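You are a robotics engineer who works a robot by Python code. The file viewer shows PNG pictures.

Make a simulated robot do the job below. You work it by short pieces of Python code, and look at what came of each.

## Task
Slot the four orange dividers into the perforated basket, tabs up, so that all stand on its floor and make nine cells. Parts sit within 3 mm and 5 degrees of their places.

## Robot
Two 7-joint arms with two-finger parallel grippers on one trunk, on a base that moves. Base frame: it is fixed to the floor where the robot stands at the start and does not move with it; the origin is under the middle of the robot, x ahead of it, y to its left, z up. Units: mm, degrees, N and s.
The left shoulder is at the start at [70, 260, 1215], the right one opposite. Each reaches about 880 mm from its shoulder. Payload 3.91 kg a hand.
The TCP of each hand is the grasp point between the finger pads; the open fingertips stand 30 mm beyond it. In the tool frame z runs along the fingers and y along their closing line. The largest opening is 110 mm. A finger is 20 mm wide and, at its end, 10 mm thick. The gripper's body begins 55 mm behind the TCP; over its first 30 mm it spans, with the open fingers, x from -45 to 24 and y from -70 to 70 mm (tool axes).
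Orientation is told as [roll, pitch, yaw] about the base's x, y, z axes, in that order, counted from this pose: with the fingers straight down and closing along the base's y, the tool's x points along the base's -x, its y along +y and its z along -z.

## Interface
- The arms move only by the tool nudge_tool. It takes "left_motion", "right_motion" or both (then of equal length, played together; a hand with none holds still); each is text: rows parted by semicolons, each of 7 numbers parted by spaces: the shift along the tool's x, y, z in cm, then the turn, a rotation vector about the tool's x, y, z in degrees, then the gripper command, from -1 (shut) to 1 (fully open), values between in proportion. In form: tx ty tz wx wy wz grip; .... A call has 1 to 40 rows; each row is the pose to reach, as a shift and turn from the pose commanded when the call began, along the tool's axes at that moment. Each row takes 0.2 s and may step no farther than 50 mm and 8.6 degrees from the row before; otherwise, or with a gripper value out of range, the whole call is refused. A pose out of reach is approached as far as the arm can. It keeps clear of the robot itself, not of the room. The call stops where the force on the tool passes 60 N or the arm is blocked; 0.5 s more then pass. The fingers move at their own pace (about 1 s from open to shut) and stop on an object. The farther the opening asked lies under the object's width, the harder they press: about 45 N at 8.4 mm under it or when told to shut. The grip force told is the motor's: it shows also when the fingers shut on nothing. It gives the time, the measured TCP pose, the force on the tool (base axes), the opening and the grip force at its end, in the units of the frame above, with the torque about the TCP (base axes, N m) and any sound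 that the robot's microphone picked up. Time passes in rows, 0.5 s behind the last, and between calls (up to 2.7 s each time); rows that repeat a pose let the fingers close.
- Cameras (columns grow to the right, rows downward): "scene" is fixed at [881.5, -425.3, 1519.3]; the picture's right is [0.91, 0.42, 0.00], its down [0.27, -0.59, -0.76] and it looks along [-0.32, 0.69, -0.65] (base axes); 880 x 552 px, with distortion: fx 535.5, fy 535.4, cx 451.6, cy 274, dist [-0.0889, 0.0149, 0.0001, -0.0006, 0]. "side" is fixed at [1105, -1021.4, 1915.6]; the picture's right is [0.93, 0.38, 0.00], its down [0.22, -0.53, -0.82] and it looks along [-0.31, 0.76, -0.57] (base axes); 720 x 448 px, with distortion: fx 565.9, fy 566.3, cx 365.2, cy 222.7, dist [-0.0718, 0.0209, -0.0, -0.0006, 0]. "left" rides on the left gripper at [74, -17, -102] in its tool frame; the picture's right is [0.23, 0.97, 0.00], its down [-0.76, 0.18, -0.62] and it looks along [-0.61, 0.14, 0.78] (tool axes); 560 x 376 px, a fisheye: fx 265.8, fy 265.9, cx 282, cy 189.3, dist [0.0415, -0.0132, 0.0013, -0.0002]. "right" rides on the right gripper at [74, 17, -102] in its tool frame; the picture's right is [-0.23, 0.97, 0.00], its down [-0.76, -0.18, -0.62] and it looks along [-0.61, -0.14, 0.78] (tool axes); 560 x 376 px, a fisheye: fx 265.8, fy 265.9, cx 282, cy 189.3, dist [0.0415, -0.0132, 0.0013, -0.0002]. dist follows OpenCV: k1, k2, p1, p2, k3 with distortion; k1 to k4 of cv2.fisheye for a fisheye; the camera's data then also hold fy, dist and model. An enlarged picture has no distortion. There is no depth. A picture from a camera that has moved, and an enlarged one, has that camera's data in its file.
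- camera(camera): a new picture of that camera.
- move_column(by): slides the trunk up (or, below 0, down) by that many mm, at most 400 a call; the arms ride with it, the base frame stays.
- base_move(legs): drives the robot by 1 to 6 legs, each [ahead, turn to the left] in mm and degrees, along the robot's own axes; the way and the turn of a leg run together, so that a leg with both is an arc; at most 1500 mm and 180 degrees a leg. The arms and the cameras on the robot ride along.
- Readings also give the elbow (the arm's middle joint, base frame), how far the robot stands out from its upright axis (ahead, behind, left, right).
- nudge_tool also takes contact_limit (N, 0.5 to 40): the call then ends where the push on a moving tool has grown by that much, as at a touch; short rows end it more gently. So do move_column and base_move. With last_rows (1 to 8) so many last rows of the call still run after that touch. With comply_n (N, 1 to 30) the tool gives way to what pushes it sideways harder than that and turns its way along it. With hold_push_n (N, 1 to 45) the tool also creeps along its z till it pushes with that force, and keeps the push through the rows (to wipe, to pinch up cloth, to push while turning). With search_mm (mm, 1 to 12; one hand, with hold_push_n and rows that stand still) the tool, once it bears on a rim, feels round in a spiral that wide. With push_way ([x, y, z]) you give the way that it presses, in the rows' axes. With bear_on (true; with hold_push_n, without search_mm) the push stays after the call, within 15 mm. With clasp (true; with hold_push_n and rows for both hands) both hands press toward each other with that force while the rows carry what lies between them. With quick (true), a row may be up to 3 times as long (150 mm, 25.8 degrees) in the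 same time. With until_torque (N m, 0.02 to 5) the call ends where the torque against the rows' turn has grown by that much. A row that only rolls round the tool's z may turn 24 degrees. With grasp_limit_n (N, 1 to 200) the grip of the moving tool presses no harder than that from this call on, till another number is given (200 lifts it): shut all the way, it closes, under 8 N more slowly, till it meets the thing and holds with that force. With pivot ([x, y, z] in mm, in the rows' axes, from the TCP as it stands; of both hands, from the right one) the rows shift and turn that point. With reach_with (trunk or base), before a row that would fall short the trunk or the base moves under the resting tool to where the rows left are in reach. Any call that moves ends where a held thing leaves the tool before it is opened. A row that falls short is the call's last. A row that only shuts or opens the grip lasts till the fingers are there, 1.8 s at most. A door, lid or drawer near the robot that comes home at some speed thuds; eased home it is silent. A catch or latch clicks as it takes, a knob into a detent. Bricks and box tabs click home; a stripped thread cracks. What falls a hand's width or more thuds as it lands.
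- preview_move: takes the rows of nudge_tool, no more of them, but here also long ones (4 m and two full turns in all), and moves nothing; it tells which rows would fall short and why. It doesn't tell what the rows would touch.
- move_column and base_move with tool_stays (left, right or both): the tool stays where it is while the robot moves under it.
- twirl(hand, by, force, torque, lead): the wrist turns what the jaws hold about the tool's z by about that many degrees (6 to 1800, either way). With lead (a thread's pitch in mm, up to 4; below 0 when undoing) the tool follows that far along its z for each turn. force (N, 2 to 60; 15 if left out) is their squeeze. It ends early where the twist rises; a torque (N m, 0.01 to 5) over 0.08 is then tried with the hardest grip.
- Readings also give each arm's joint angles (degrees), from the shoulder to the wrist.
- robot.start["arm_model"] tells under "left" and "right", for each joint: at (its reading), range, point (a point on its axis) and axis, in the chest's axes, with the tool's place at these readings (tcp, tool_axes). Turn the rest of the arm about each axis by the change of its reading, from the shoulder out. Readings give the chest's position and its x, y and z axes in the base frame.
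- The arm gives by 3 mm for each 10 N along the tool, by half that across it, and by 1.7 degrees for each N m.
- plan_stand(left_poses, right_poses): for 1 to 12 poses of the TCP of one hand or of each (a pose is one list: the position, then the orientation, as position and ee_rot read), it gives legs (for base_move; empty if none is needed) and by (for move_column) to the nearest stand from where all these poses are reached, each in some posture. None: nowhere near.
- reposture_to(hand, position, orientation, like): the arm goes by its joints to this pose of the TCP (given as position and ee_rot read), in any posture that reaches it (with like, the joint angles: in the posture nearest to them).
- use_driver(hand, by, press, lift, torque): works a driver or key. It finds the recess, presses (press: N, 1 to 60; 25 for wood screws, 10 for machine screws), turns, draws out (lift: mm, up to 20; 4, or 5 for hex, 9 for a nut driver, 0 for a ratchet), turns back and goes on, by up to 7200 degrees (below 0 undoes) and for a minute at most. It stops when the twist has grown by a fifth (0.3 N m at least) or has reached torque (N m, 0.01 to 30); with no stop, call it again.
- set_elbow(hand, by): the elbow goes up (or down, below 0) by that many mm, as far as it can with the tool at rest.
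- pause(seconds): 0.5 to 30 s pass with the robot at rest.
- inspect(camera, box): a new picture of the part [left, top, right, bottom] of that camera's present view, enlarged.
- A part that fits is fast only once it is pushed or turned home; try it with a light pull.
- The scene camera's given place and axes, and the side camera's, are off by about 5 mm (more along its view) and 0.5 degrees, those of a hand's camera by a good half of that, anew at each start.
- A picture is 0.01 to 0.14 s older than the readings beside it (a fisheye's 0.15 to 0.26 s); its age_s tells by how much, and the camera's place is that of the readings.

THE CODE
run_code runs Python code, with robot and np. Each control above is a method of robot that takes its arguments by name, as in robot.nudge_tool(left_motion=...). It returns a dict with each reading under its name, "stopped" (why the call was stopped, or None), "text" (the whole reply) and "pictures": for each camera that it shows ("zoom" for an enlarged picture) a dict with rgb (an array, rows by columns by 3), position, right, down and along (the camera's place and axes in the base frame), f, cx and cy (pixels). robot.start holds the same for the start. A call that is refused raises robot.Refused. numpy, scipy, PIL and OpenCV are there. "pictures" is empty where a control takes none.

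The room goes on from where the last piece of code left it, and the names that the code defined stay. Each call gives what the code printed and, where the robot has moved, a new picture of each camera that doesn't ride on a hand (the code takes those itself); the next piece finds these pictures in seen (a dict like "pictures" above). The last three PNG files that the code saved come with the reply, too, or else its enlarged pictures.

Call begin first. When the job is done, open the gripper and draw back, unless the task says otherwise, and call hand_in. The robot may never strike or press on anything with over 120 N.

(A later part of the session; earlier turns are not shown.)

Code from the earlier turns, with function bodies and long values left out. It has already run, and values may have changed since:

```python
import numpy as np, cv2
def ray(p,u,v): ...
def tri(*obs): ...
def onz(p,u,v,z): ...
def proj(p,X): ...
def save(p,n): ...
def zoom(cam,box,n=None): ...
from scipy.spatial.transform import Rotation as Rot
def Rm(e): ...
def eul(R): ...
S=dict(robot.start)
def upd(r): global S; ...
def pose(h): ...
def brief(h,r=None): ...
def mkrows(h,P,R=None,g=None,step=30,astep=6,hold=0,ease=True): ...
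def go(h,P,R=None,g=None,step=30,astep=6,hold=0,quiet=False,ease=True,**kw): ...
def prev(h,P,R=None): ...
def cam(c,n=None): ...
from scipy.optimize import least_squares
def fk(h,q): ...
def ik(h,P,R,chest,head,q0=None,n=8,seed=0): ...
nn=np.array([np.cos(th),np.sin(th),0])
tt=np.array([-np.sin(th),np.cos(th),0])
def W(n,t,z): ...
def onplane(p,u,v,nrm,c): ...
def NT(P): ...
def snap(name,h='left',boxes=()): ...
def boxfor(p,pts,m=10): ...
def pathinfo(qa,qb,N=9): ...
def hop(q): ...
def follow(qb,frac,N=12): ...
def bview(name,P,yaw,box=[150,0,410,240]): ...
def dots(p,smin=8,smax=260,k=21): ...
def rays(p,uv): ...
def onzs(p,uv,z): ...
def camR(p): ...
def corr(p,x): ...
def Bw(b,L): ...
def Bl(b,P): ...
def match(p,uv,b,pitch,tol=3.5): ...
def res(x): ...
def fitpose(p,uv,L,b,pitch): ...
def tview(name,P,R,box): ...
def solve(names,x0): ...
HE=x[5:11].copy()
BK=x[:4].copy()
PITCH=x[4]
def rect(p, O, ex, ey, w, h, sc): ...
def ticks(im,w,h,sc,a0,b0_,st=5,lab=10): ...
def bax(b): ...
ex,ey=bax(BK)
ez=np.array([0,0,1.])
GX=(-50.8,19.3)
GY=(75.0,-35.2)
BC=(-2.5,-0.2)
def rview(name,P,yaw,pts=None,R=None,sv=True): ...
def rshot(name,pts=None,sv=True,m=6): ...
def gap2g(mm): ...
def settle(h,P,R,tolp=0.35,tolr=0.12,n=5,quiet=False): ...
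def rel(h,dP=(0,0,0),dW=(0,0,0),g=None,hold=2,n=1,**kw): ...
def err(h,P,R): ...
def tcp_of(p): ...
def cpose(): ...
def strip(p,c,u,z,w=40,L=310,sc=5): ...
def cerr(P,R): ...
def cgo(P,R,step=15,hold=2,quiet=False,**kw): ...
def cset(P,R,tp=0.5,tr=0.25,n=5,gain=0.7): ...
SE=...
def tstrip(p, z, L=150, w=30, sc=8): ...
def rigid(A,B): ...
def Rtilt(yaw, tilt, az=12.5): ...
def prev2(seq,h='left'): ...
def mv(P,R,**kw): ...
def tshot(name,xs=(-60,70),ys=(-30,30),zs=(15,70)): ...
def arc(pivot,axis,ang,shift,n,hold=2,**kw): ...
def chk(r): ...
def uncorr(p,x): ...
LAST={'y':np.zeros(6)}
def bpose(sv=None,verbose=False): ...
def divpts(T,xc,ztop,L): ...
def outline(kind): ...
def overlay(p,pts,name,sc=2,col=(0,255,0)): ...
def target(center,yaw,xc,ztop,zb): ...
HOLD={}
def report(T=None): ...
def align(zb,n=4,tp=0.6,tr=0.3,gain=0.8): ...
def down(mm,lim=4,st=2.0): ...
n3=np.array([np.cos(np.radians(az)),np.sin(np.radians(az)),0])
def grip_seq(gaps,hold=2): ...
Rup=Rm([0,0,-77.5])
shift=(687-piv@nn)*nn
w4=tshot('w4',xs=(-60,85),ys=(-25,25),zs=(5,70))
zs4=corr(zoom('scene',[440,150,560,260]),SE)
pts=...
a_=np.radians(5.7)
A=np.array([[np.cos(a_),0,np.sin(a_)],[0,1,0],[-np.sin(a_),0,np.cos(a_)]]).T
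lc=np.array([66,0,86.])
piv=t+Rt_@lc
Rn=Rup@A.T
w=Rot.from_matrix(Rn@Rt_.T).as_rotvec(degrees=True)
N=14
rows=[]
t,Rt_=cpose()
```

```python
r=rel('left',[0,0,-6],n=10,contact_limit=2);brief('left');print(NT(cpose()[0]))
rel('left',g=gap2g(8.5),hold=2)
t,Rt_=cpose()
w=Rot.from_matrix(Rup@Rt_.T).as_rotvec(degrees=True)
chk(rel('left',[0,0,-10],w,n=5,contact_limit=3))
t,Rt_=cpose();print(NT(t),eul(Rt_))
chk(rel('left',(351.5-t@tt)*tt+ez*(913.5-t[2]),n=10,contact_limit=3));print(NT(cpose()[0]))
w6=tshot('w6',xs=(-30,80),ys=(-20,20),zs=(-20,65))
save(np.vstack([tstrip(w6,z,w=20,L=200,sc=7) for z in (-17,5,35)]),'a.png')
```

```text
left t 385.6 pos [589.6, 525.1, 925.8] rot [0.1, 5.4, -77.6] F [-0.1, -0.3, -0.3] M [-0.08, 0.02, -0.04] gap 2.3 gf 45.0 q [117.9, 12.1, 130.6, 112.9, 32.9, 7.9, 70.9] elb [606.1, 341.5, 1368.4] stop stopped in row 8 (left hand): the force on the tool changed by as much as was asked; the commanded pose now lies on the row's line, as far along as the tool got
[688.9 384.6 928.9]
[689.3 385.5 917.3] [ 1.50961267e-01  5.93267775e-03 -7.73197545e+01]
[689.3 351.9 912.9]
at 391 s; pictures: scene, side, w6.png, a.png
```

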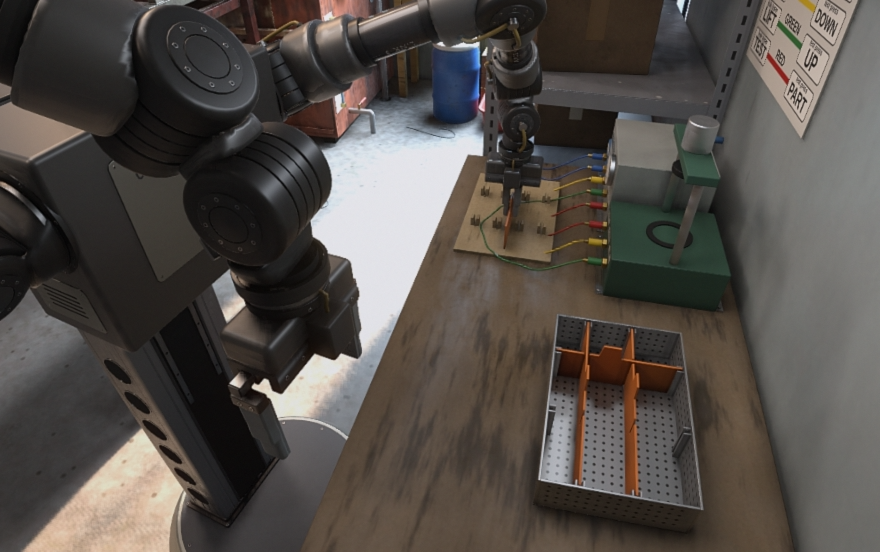

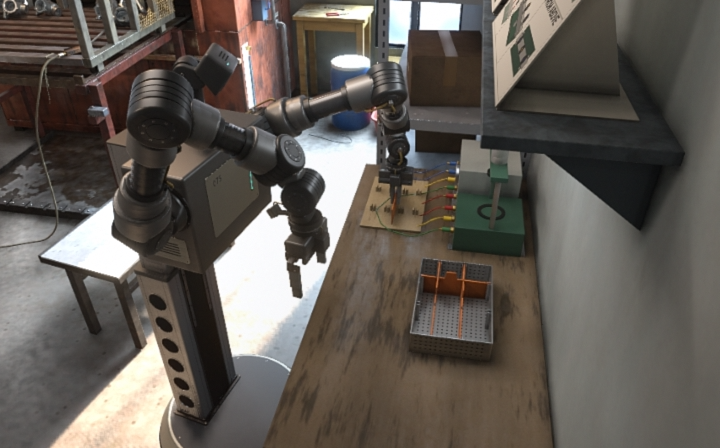

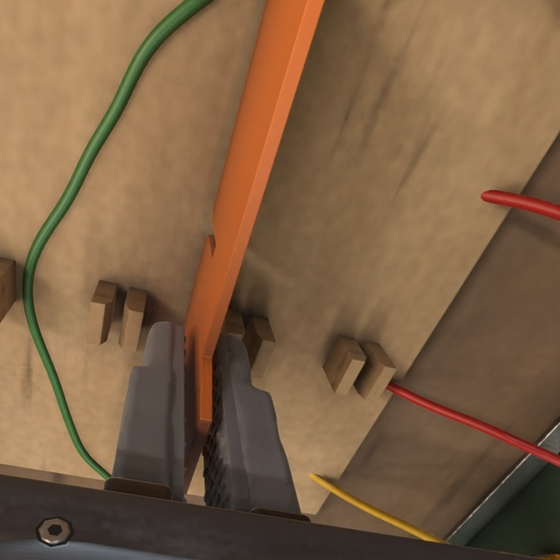

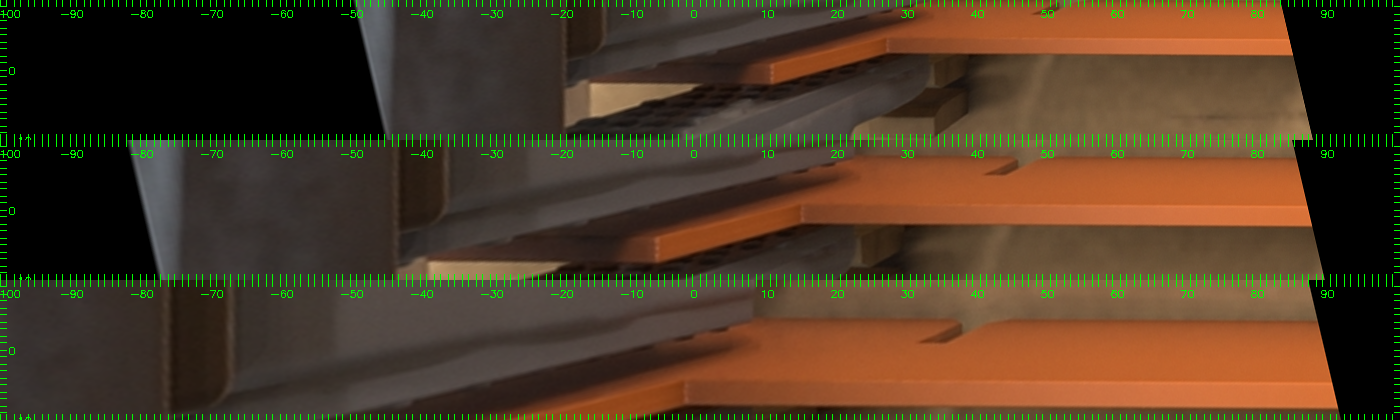

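```python
rel('left',g=-1,hold=3);brief('left')
chk(rel('left',[0,0,30],n=8,hold=2));brief('left')
w7=tshot('w7',xs=(-30,80),ys=(-20,20),zs=(-20,65))
save(np.vstack([tstrip(w7,z,w=20,L=200,sc=7) for z in (-17,5,35)]),'a.png')
HOLD.update(c=(BC[0],GY[1]),yaw=BK[3]-180,xc=11.2,zt=4.5,L=190)
mv(W(720,300,1010),Rm([0,0,-80]),step=11)
r=chk(upd(robot.base_move(legs=[[0,-25.0]],contact_limit=15)));brief('left');print(S['robot x, y, heading'],NT(S['left_position']))
chest=np.array(S['chest position']);head=np.degrees(np.arctan2(S['chest axes'][0][1],S['chest axes'][0][0]))
prev2([target(HOLD['c'],HOLD['yaw'],HOLD['xc'],HOLD['zt'],z) for z in (97,67,30,-2)])
```

```text
left t 392.1 pos [598.1, 493.1, 912.7] rot [0.2, 0.0, -77.2] F [-0.4, 0.0, 0.4] M [0.03, -0.01, -0.04] gap 1.9 gf 45.4 q [115.6, 11.1, 131.1, 113.5, 39.2, 7.1, 72.8] elb [610.8, 333.2, 1355.5] stop None
left t 394.2 pos [597.7, 492.1, 944.0] rot [0.2, -0.1, -77.2] F [0.0, 0.2, -0.7] M [0.01, 0.0, -0.01] gap 1.9 gf 45.2 q [119.4, 9.7, 128.5, 115.1, 40.0, 10.3, 72.1] elb [604.1, 326.1, 1378.5] stop None
left t 396.7 pos [636.1, 449.6, 1009.0] rot [-0.1, 0.0, -80.0] F [0.6, 0.3, -0.4] M [-0.03, -0.01, -0.01] gap 1.9 gf 45.0 q [126.8, 0.3, 128.5, 114.9, 41.5, 19.5, 77.7] elb [591.0, 262.5, 1425.8] stop None
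left t 400.7 pos [799.9, 230.1, 1009.5] rot [-0.2, 0.1, -104.6] F [-0.3, -0.1, -1.0] M [0.0, -0.03, -0.01] gap 1.9 gf 45.0 q [126.8, 0.3, 128.4, 114.9, 41.5, 19.6, 77.7] elb [680.6, 79.8, 1428.7] stop None
[214.3, -29.5, -23.1] [ 830.7   51.5 1009.5]
every row is in reach
at 401 s; pictures: scene, side, w7.png, a.png
```

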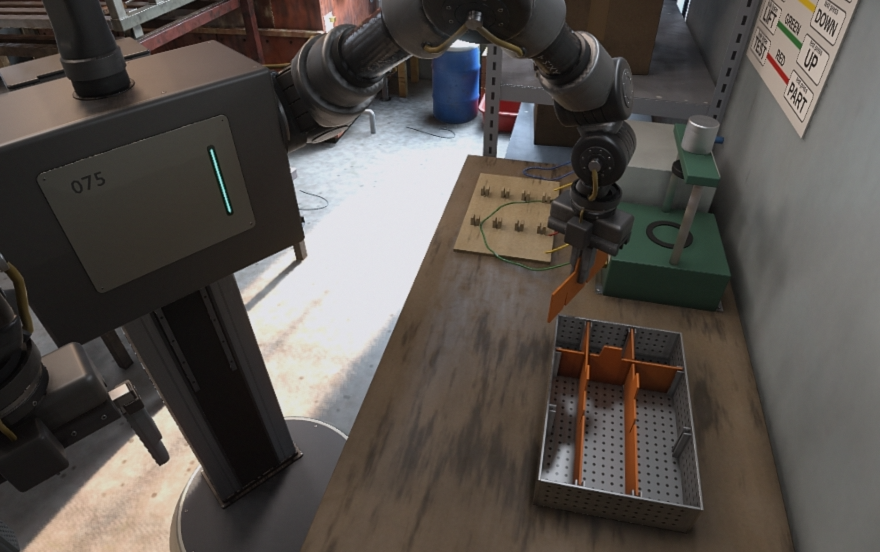

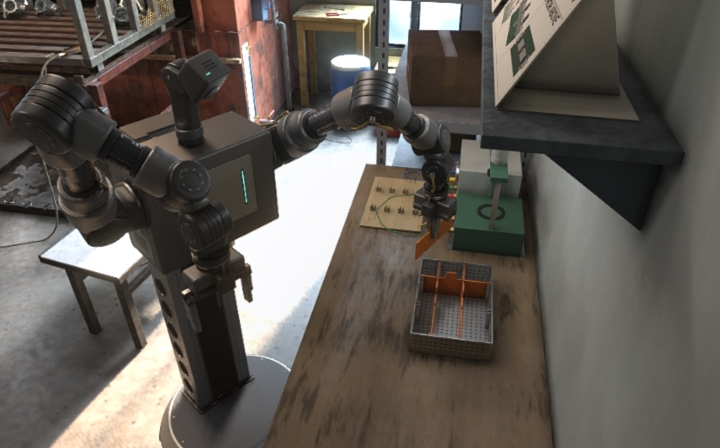

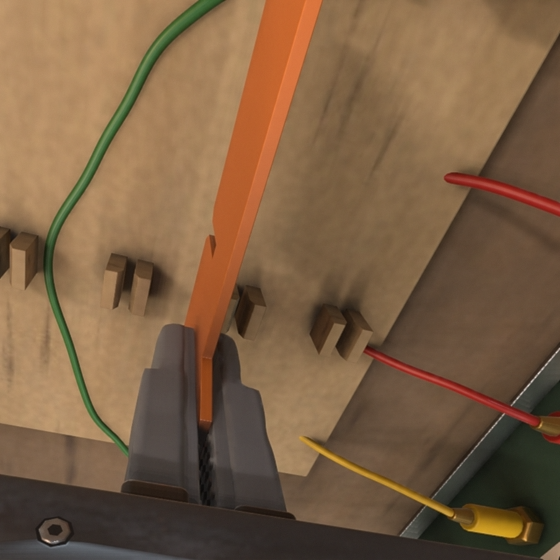

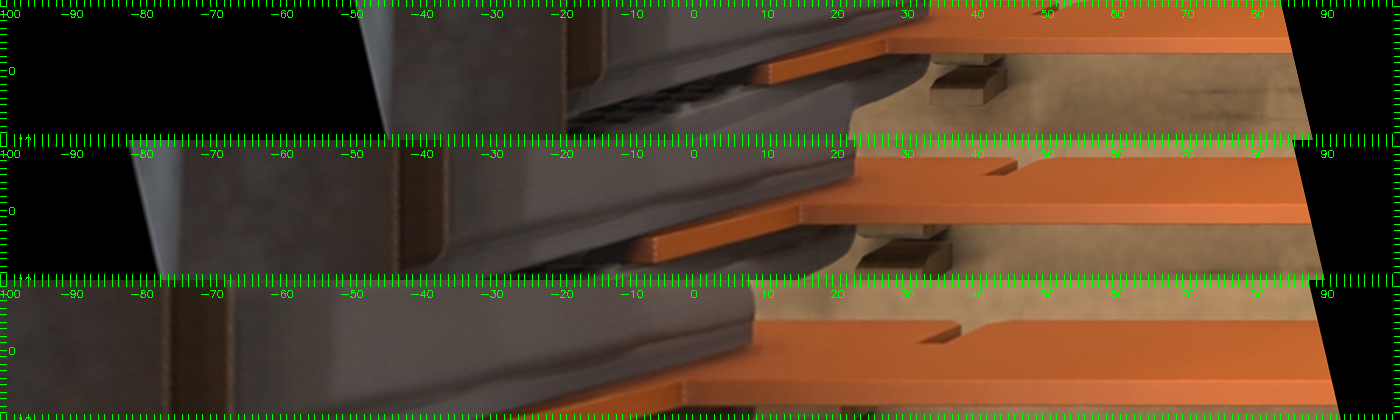

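```python
HOLD['xc']=11.7
P,R=target(HOLD['c'],HOLD['yaw'],HOLD['xc'],HOLD['zt'],97)
mv(P,R,step=10,astep=4,hold=2)
T=report();save(LAST['p'],'l.png')
zs2=corr(zoom('scene',[540,350,720,480]),SE)
dp=divpts(T,HOLD['xc'],HOLD['zt'],190)
sl=np.array([T[0]+T[1]@[HOLD['xc']+s_,1.5,HOLD['zt']+30] for s_ in (-48.3,21.8)])
overlay(zs2,np.vstack([dp+ey*1.5,dp-ey*1.5,sl]),'s.png',1)
```

```text
left t 405.7 pos [900.0, 52.7, 1006.8] rot [0.0, 0.1, -168.1] F [-0.4, 0.4, -0.3] M [0.02, -0.01, -0.02] gap 1.9 gf 45.2 q [116.9, -11.7, 133.2, 84.8, 55.0, 29.2, 52.8] elb [673.0, -2.4, 1365.7] stop None
bottom ends [ 88.5 -34.4  97.2] [-101.5  -33.9   96.8] top-bottom [-0.1  0.1] F [-0.13, -0.37, -0.71] M [0.02, -0.01, -0.02] gap 1.9
at 406 s; pictures: scene, side, l.png, s.png
```

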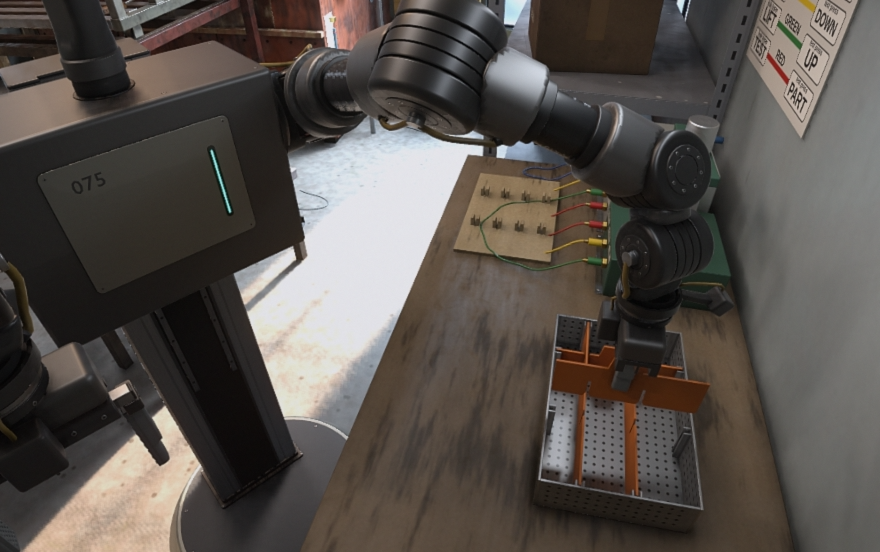

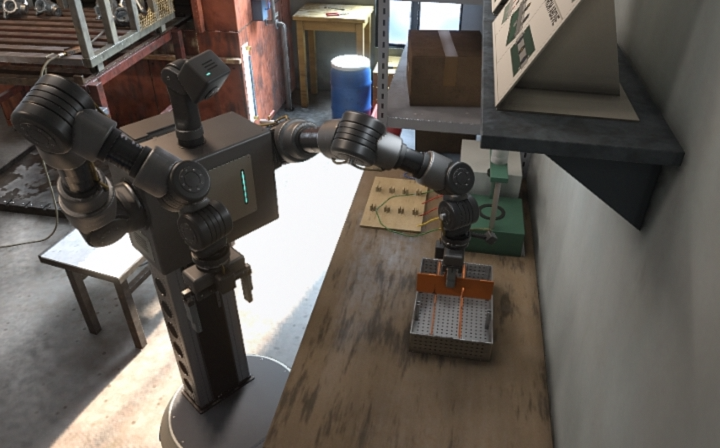

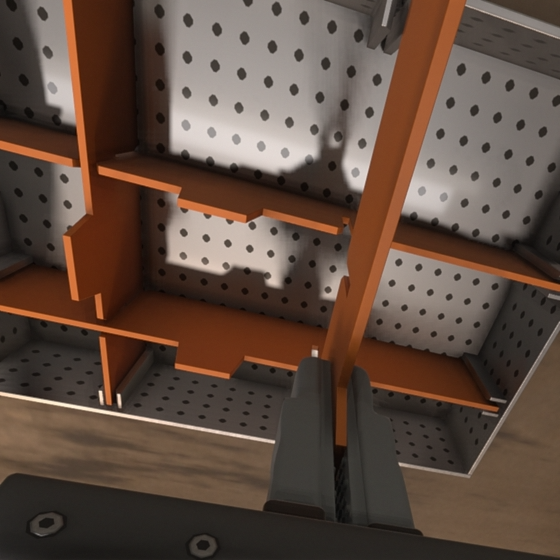

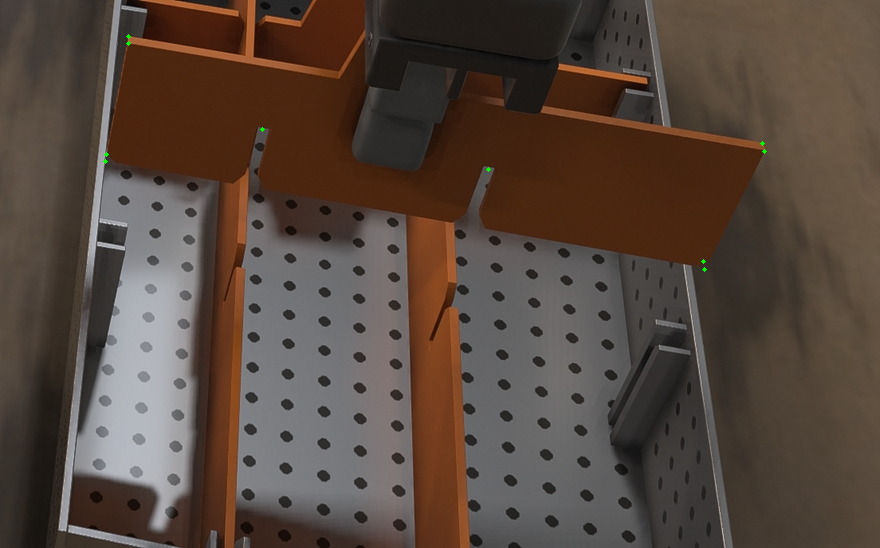

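```python
HOLD['c']=(-2.6,GY[1])
T=align(67,n=5)
T=down(22)
zoom('scene',[540,360,720,490],'s.png')
```

```text
bottom ends [ 88.5 -34.4  97.2] [-101.5  -33.9   96.8] top-bottom [-0.1  0.1] F [-0.13, -0.37, -0.71] M [0.02, -0.01, -0.02] gap 1.9
bottom ends [ 92.5 -35.5  66.8] [-97.5 -35.2  66.8] top-bottom [-0.   0.1] F [0.28, 0.07, -0.44] M [-0.04, -0.01, -0.02] gap 1.9
stop: None
bottom ends [ 93.6 -35.8  45.6] [-96.4 -35.7  45.4] top-bottom [-0.1  0.1] F [0.03, 0.07, -0.2] M [0.01, 0.01, -0.01] gap 1.9
at 411 s; pictures: scene, side, s.png
```

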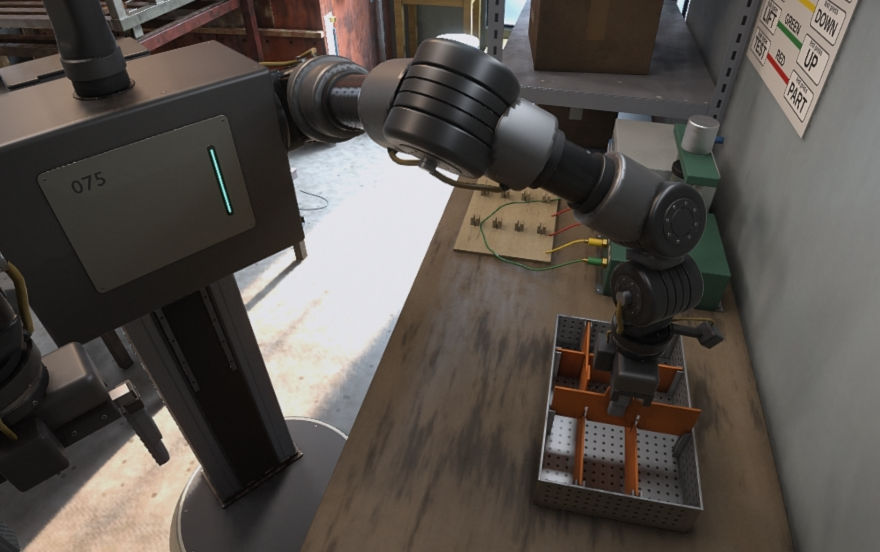

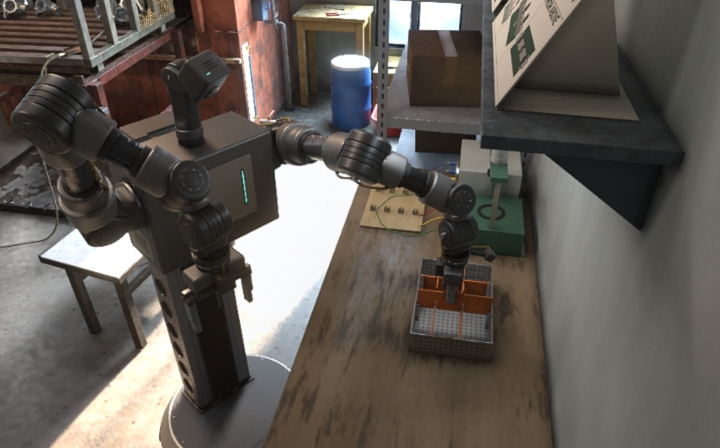

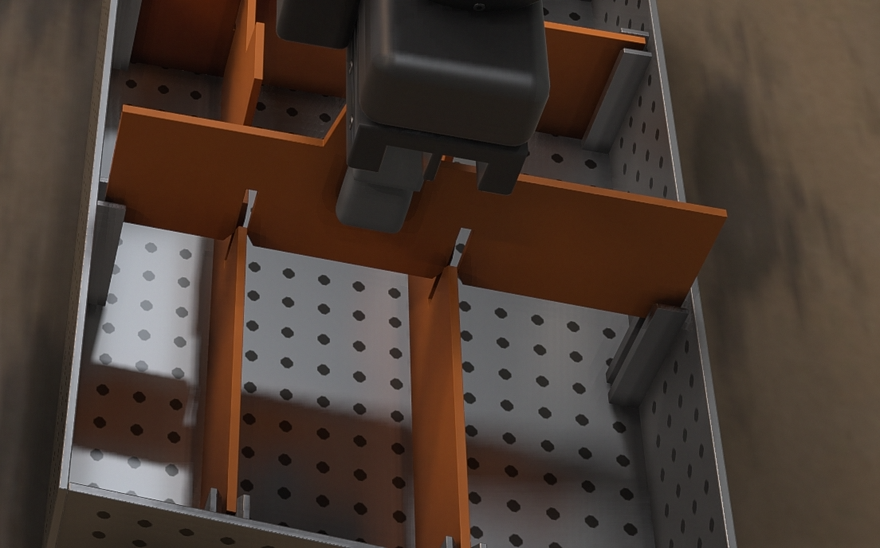

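```python
chk(rel('left',-0.9*ex+0.4*ey,n=2,contact_limit=4))
T=down(20,4,1.5)
if not S['stopped']: T=down(18,4,2)
if not S['stopped']: T=down(9.5,4,0.8)
zoom('scene',[540,360,720,490],'s.png')
```

```text
stop: None
bottom ends [ 91.9 -35.1  25.7] [-98.1 -34.8  25.5] top-bottom [-0.1  0.1] F [0.16, 0.2, -0.35] M [0.01, -0.04, 0.02] gap 1.9
stop: None
bottom ends [ 92.2 -35.4   8.2] [-97.8 -35.1   7.9] top-bottom [-0.1  0.2] F [0.16, -0.35, -0.2] M [0.03, 0.01, -0.03] gap 1.9
stop: None
bottom ends [ 92.8 -35.6  -1.1] [-97.2 -35.4  -0.9] top-bottom [0.1 0.2] F [0.05, 0.18, 0.9] M [-0.03, 0.07, -0.01] gap 1.9
at 421 s; pictures: scene, side, s.png
```

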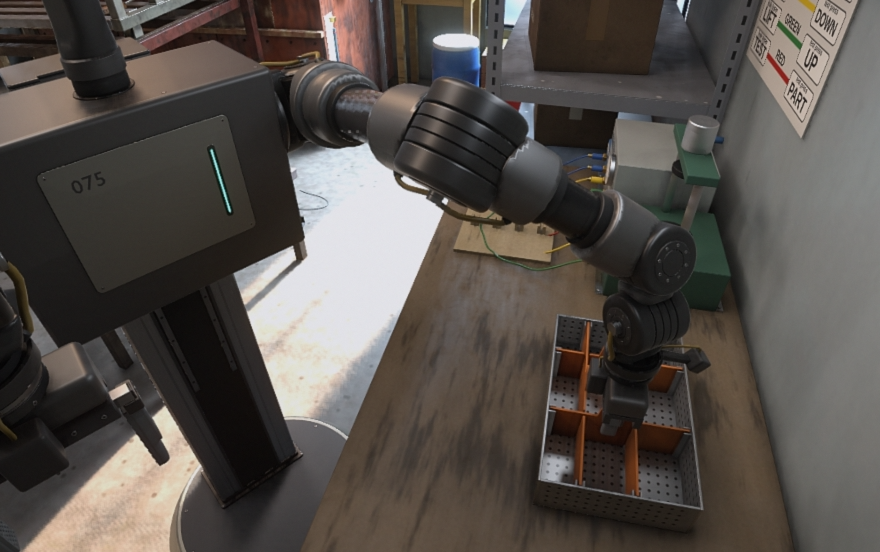

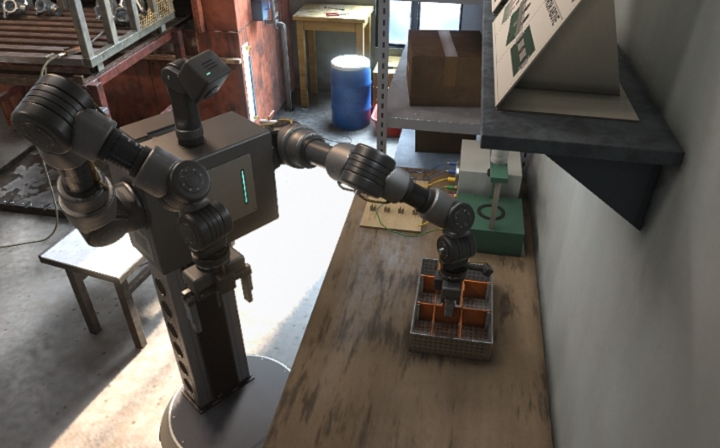

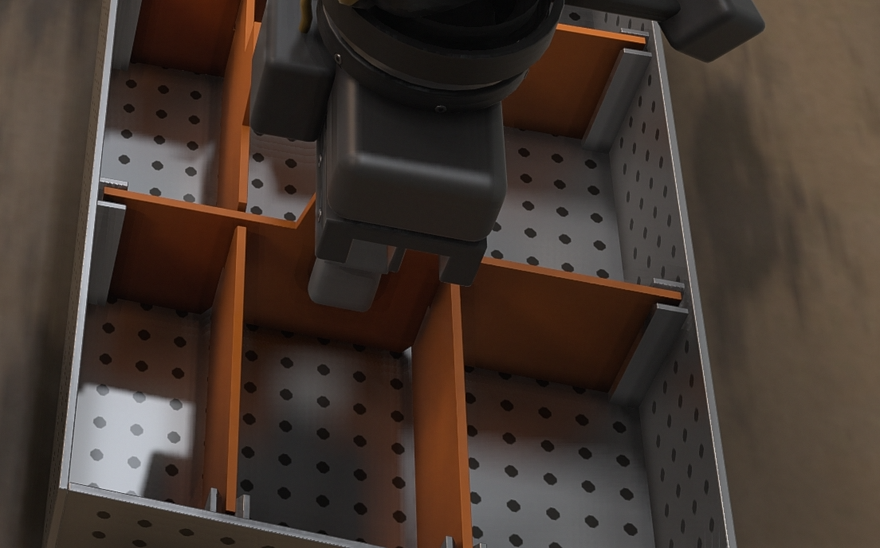

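```python
T=down(2,3,0.5)
rel('left',g=gap2g(18),hold=2)
chk(rel('left',[0,0,115],n=12,hold=0))
mv(W(930,-105,1050),Rm([0,0,-167.9]),g=1,hold=3)
z=zoom('left',[120,0,440,240],'l.png');pc=corr(z,HE);uv=dots(z);y=np.zeros(6)
for tol in (3.5,1.5,0.7):
    m=match(corr(pc,y),uv,BK,PITCH,tol)
    y=least_squares(lambda y:np.r_[(proj(corr(pc,y),Bw(BK,m[1]*PITCH))-m[0]).ravel()/.3,y/[1.5,1.5,1.5,.3,.3,.3]],y,loss='soft_l1').x
pf=corr(pc,y);print(len(m[0]),y.round(2))
mv(W(760,130,1100),Rm([0,0,-150]),hold=2)
zf=corr(zoom('scene',[520,300,720,540],'s.png'),SE)
ims=[]
for p_ in (pf,zf):
    im=ticks(rect(p_,Bw(BK,[0,0,59.5])[0],ex,ey,220,320,3.5),220,320,3.5,0,0,10,20)
    for gx in GX: im[::5,int((gx+110)*3.5)]=(0,0,255)
    for gy in GY: im[int((160-gy)*3.5),::5]=(0,0,255)
    ims.append(im)
save(np.hstack(ims),'a.png')
```

```text
stop: stopped in row 3 (left hand): the force on the tool changed by as much as was asked; the commanded pose now lies on the row's line, as far along as the tool got
bottom ends [ 92.5 -35.6  -1.1] [-97.5 -35.4  -0.9] top-bottom [0.1 0.2] F [0.05, 0.18, 0.9] M [-0.04, 0.13, -0.01] gap 1.9
left t 427.7 pos [929.8, 99.0, 1049.7] rot [0.0, 0.0, -168.1] F [-0.3, 0.1, -0.3] M [0.0, -0.02, 0.01] gap 110.0 gf 0.0 q [118.1, -4.5, 128.5, 75.9, 61.4, 35.6, 54.3] elb [695.9, 41.1, 1376.4] stop None
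149 [ 0.34  0.3   0.22 -0.02  0.03 -0.09]
left t 430.6 pos [714.3, 290.2, 1100.3] rot [0.2, -0.1, -149.6] F [0.4, -0.9, 0.0] M [-0.04, 0.04, -0.01] gap 110.0 gf 0.1 q [130.6, -3.7, 100.7, 128.1, 57.8, 26.7, 15.1] elb [649.0, 71.8, 1457.8] stop None
at 431 s; pictures: scene, side, l.png, s.png, a.png
```

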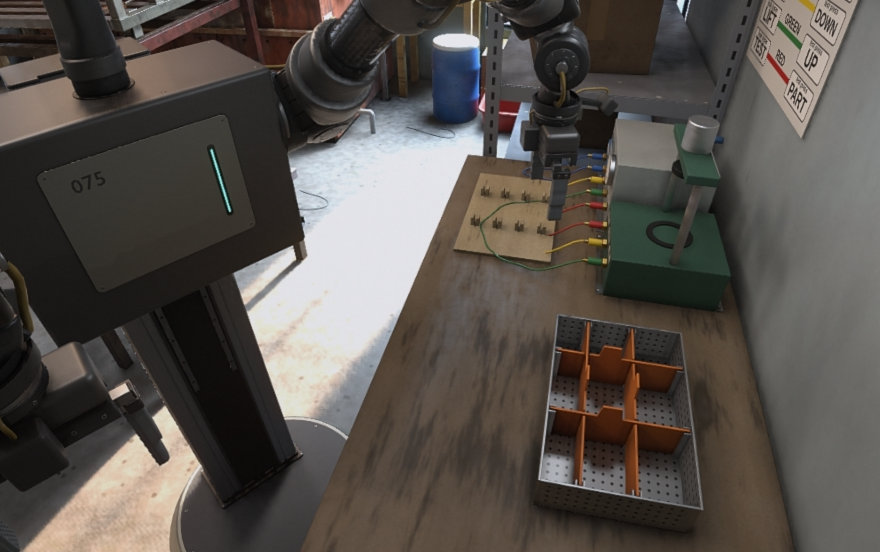

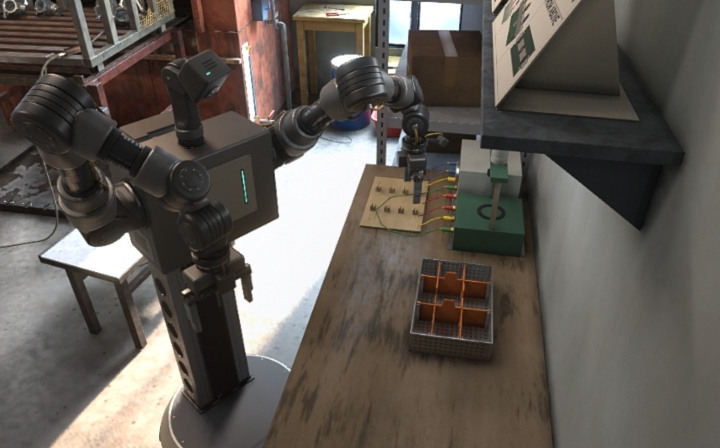

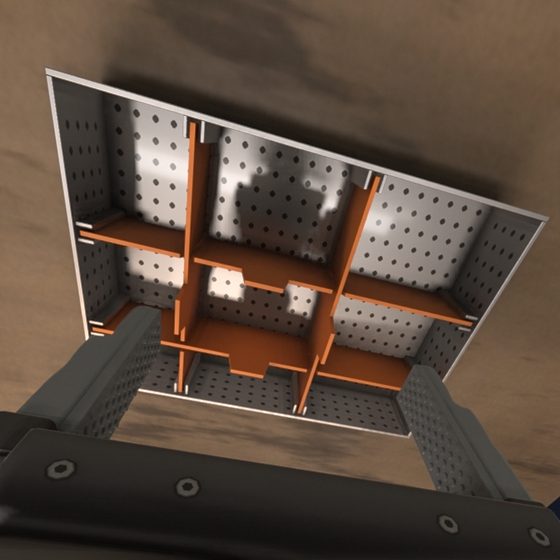

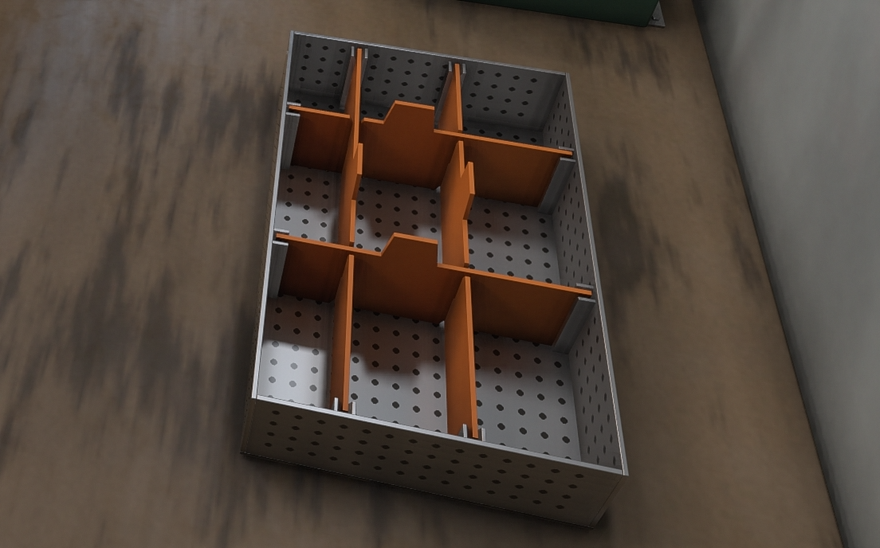

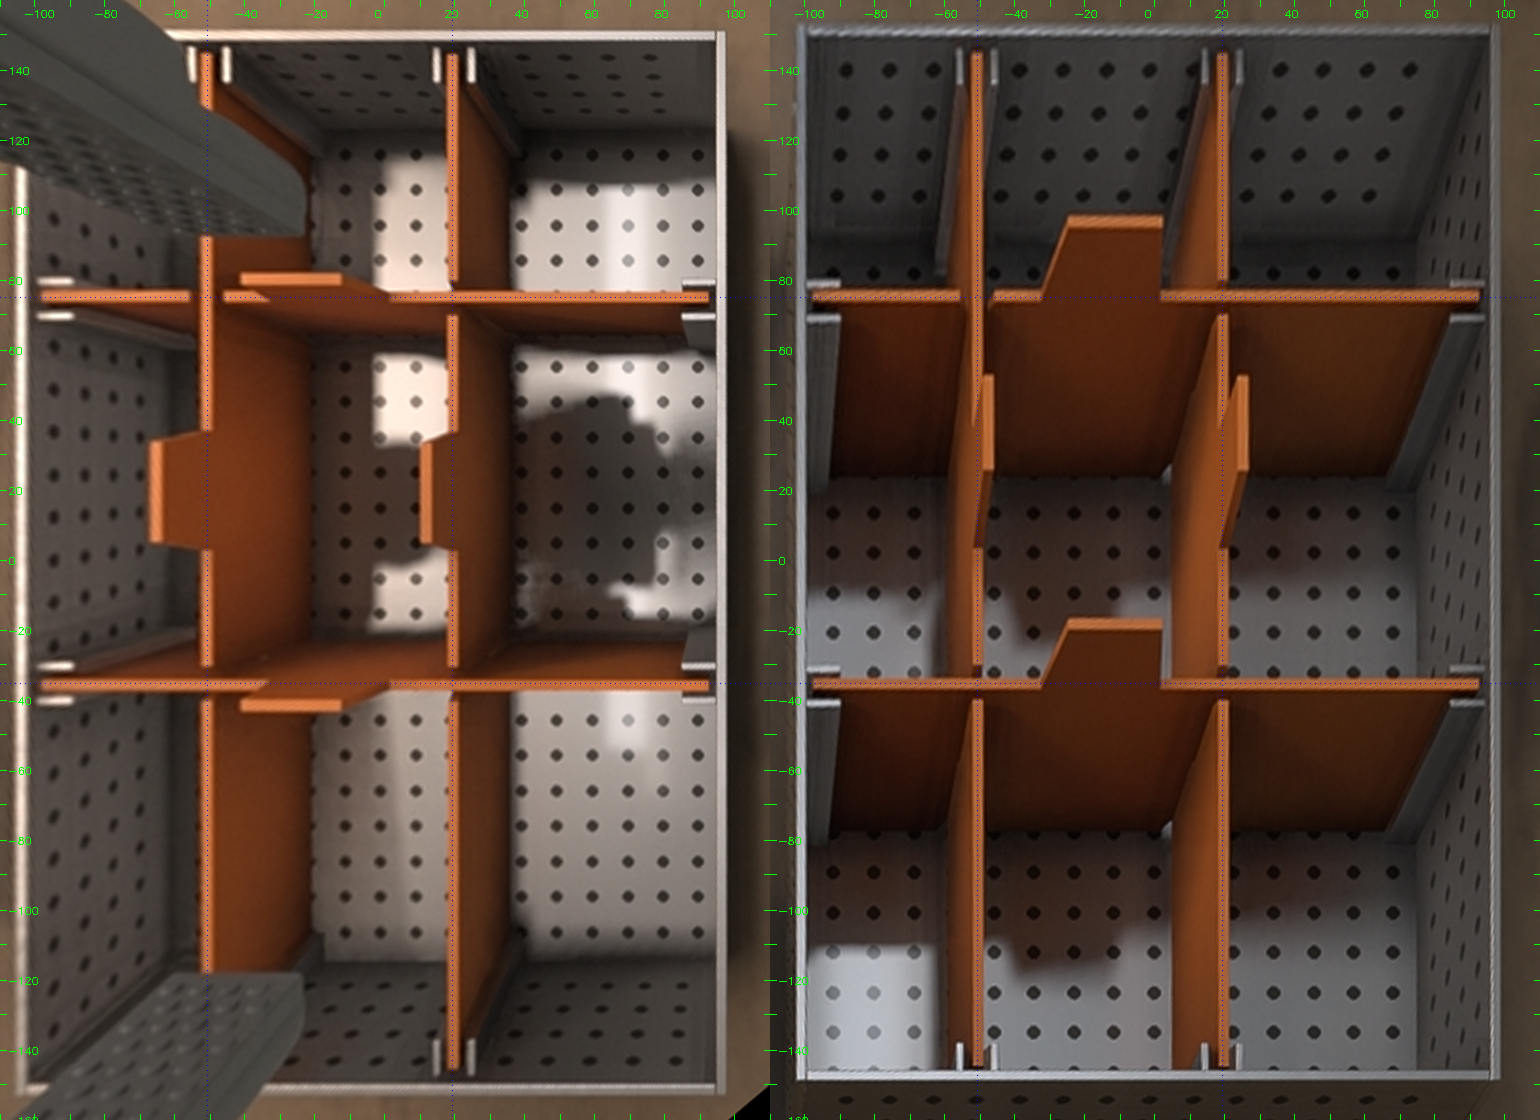

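Request:
hand_in()

```text
Handed in.
```

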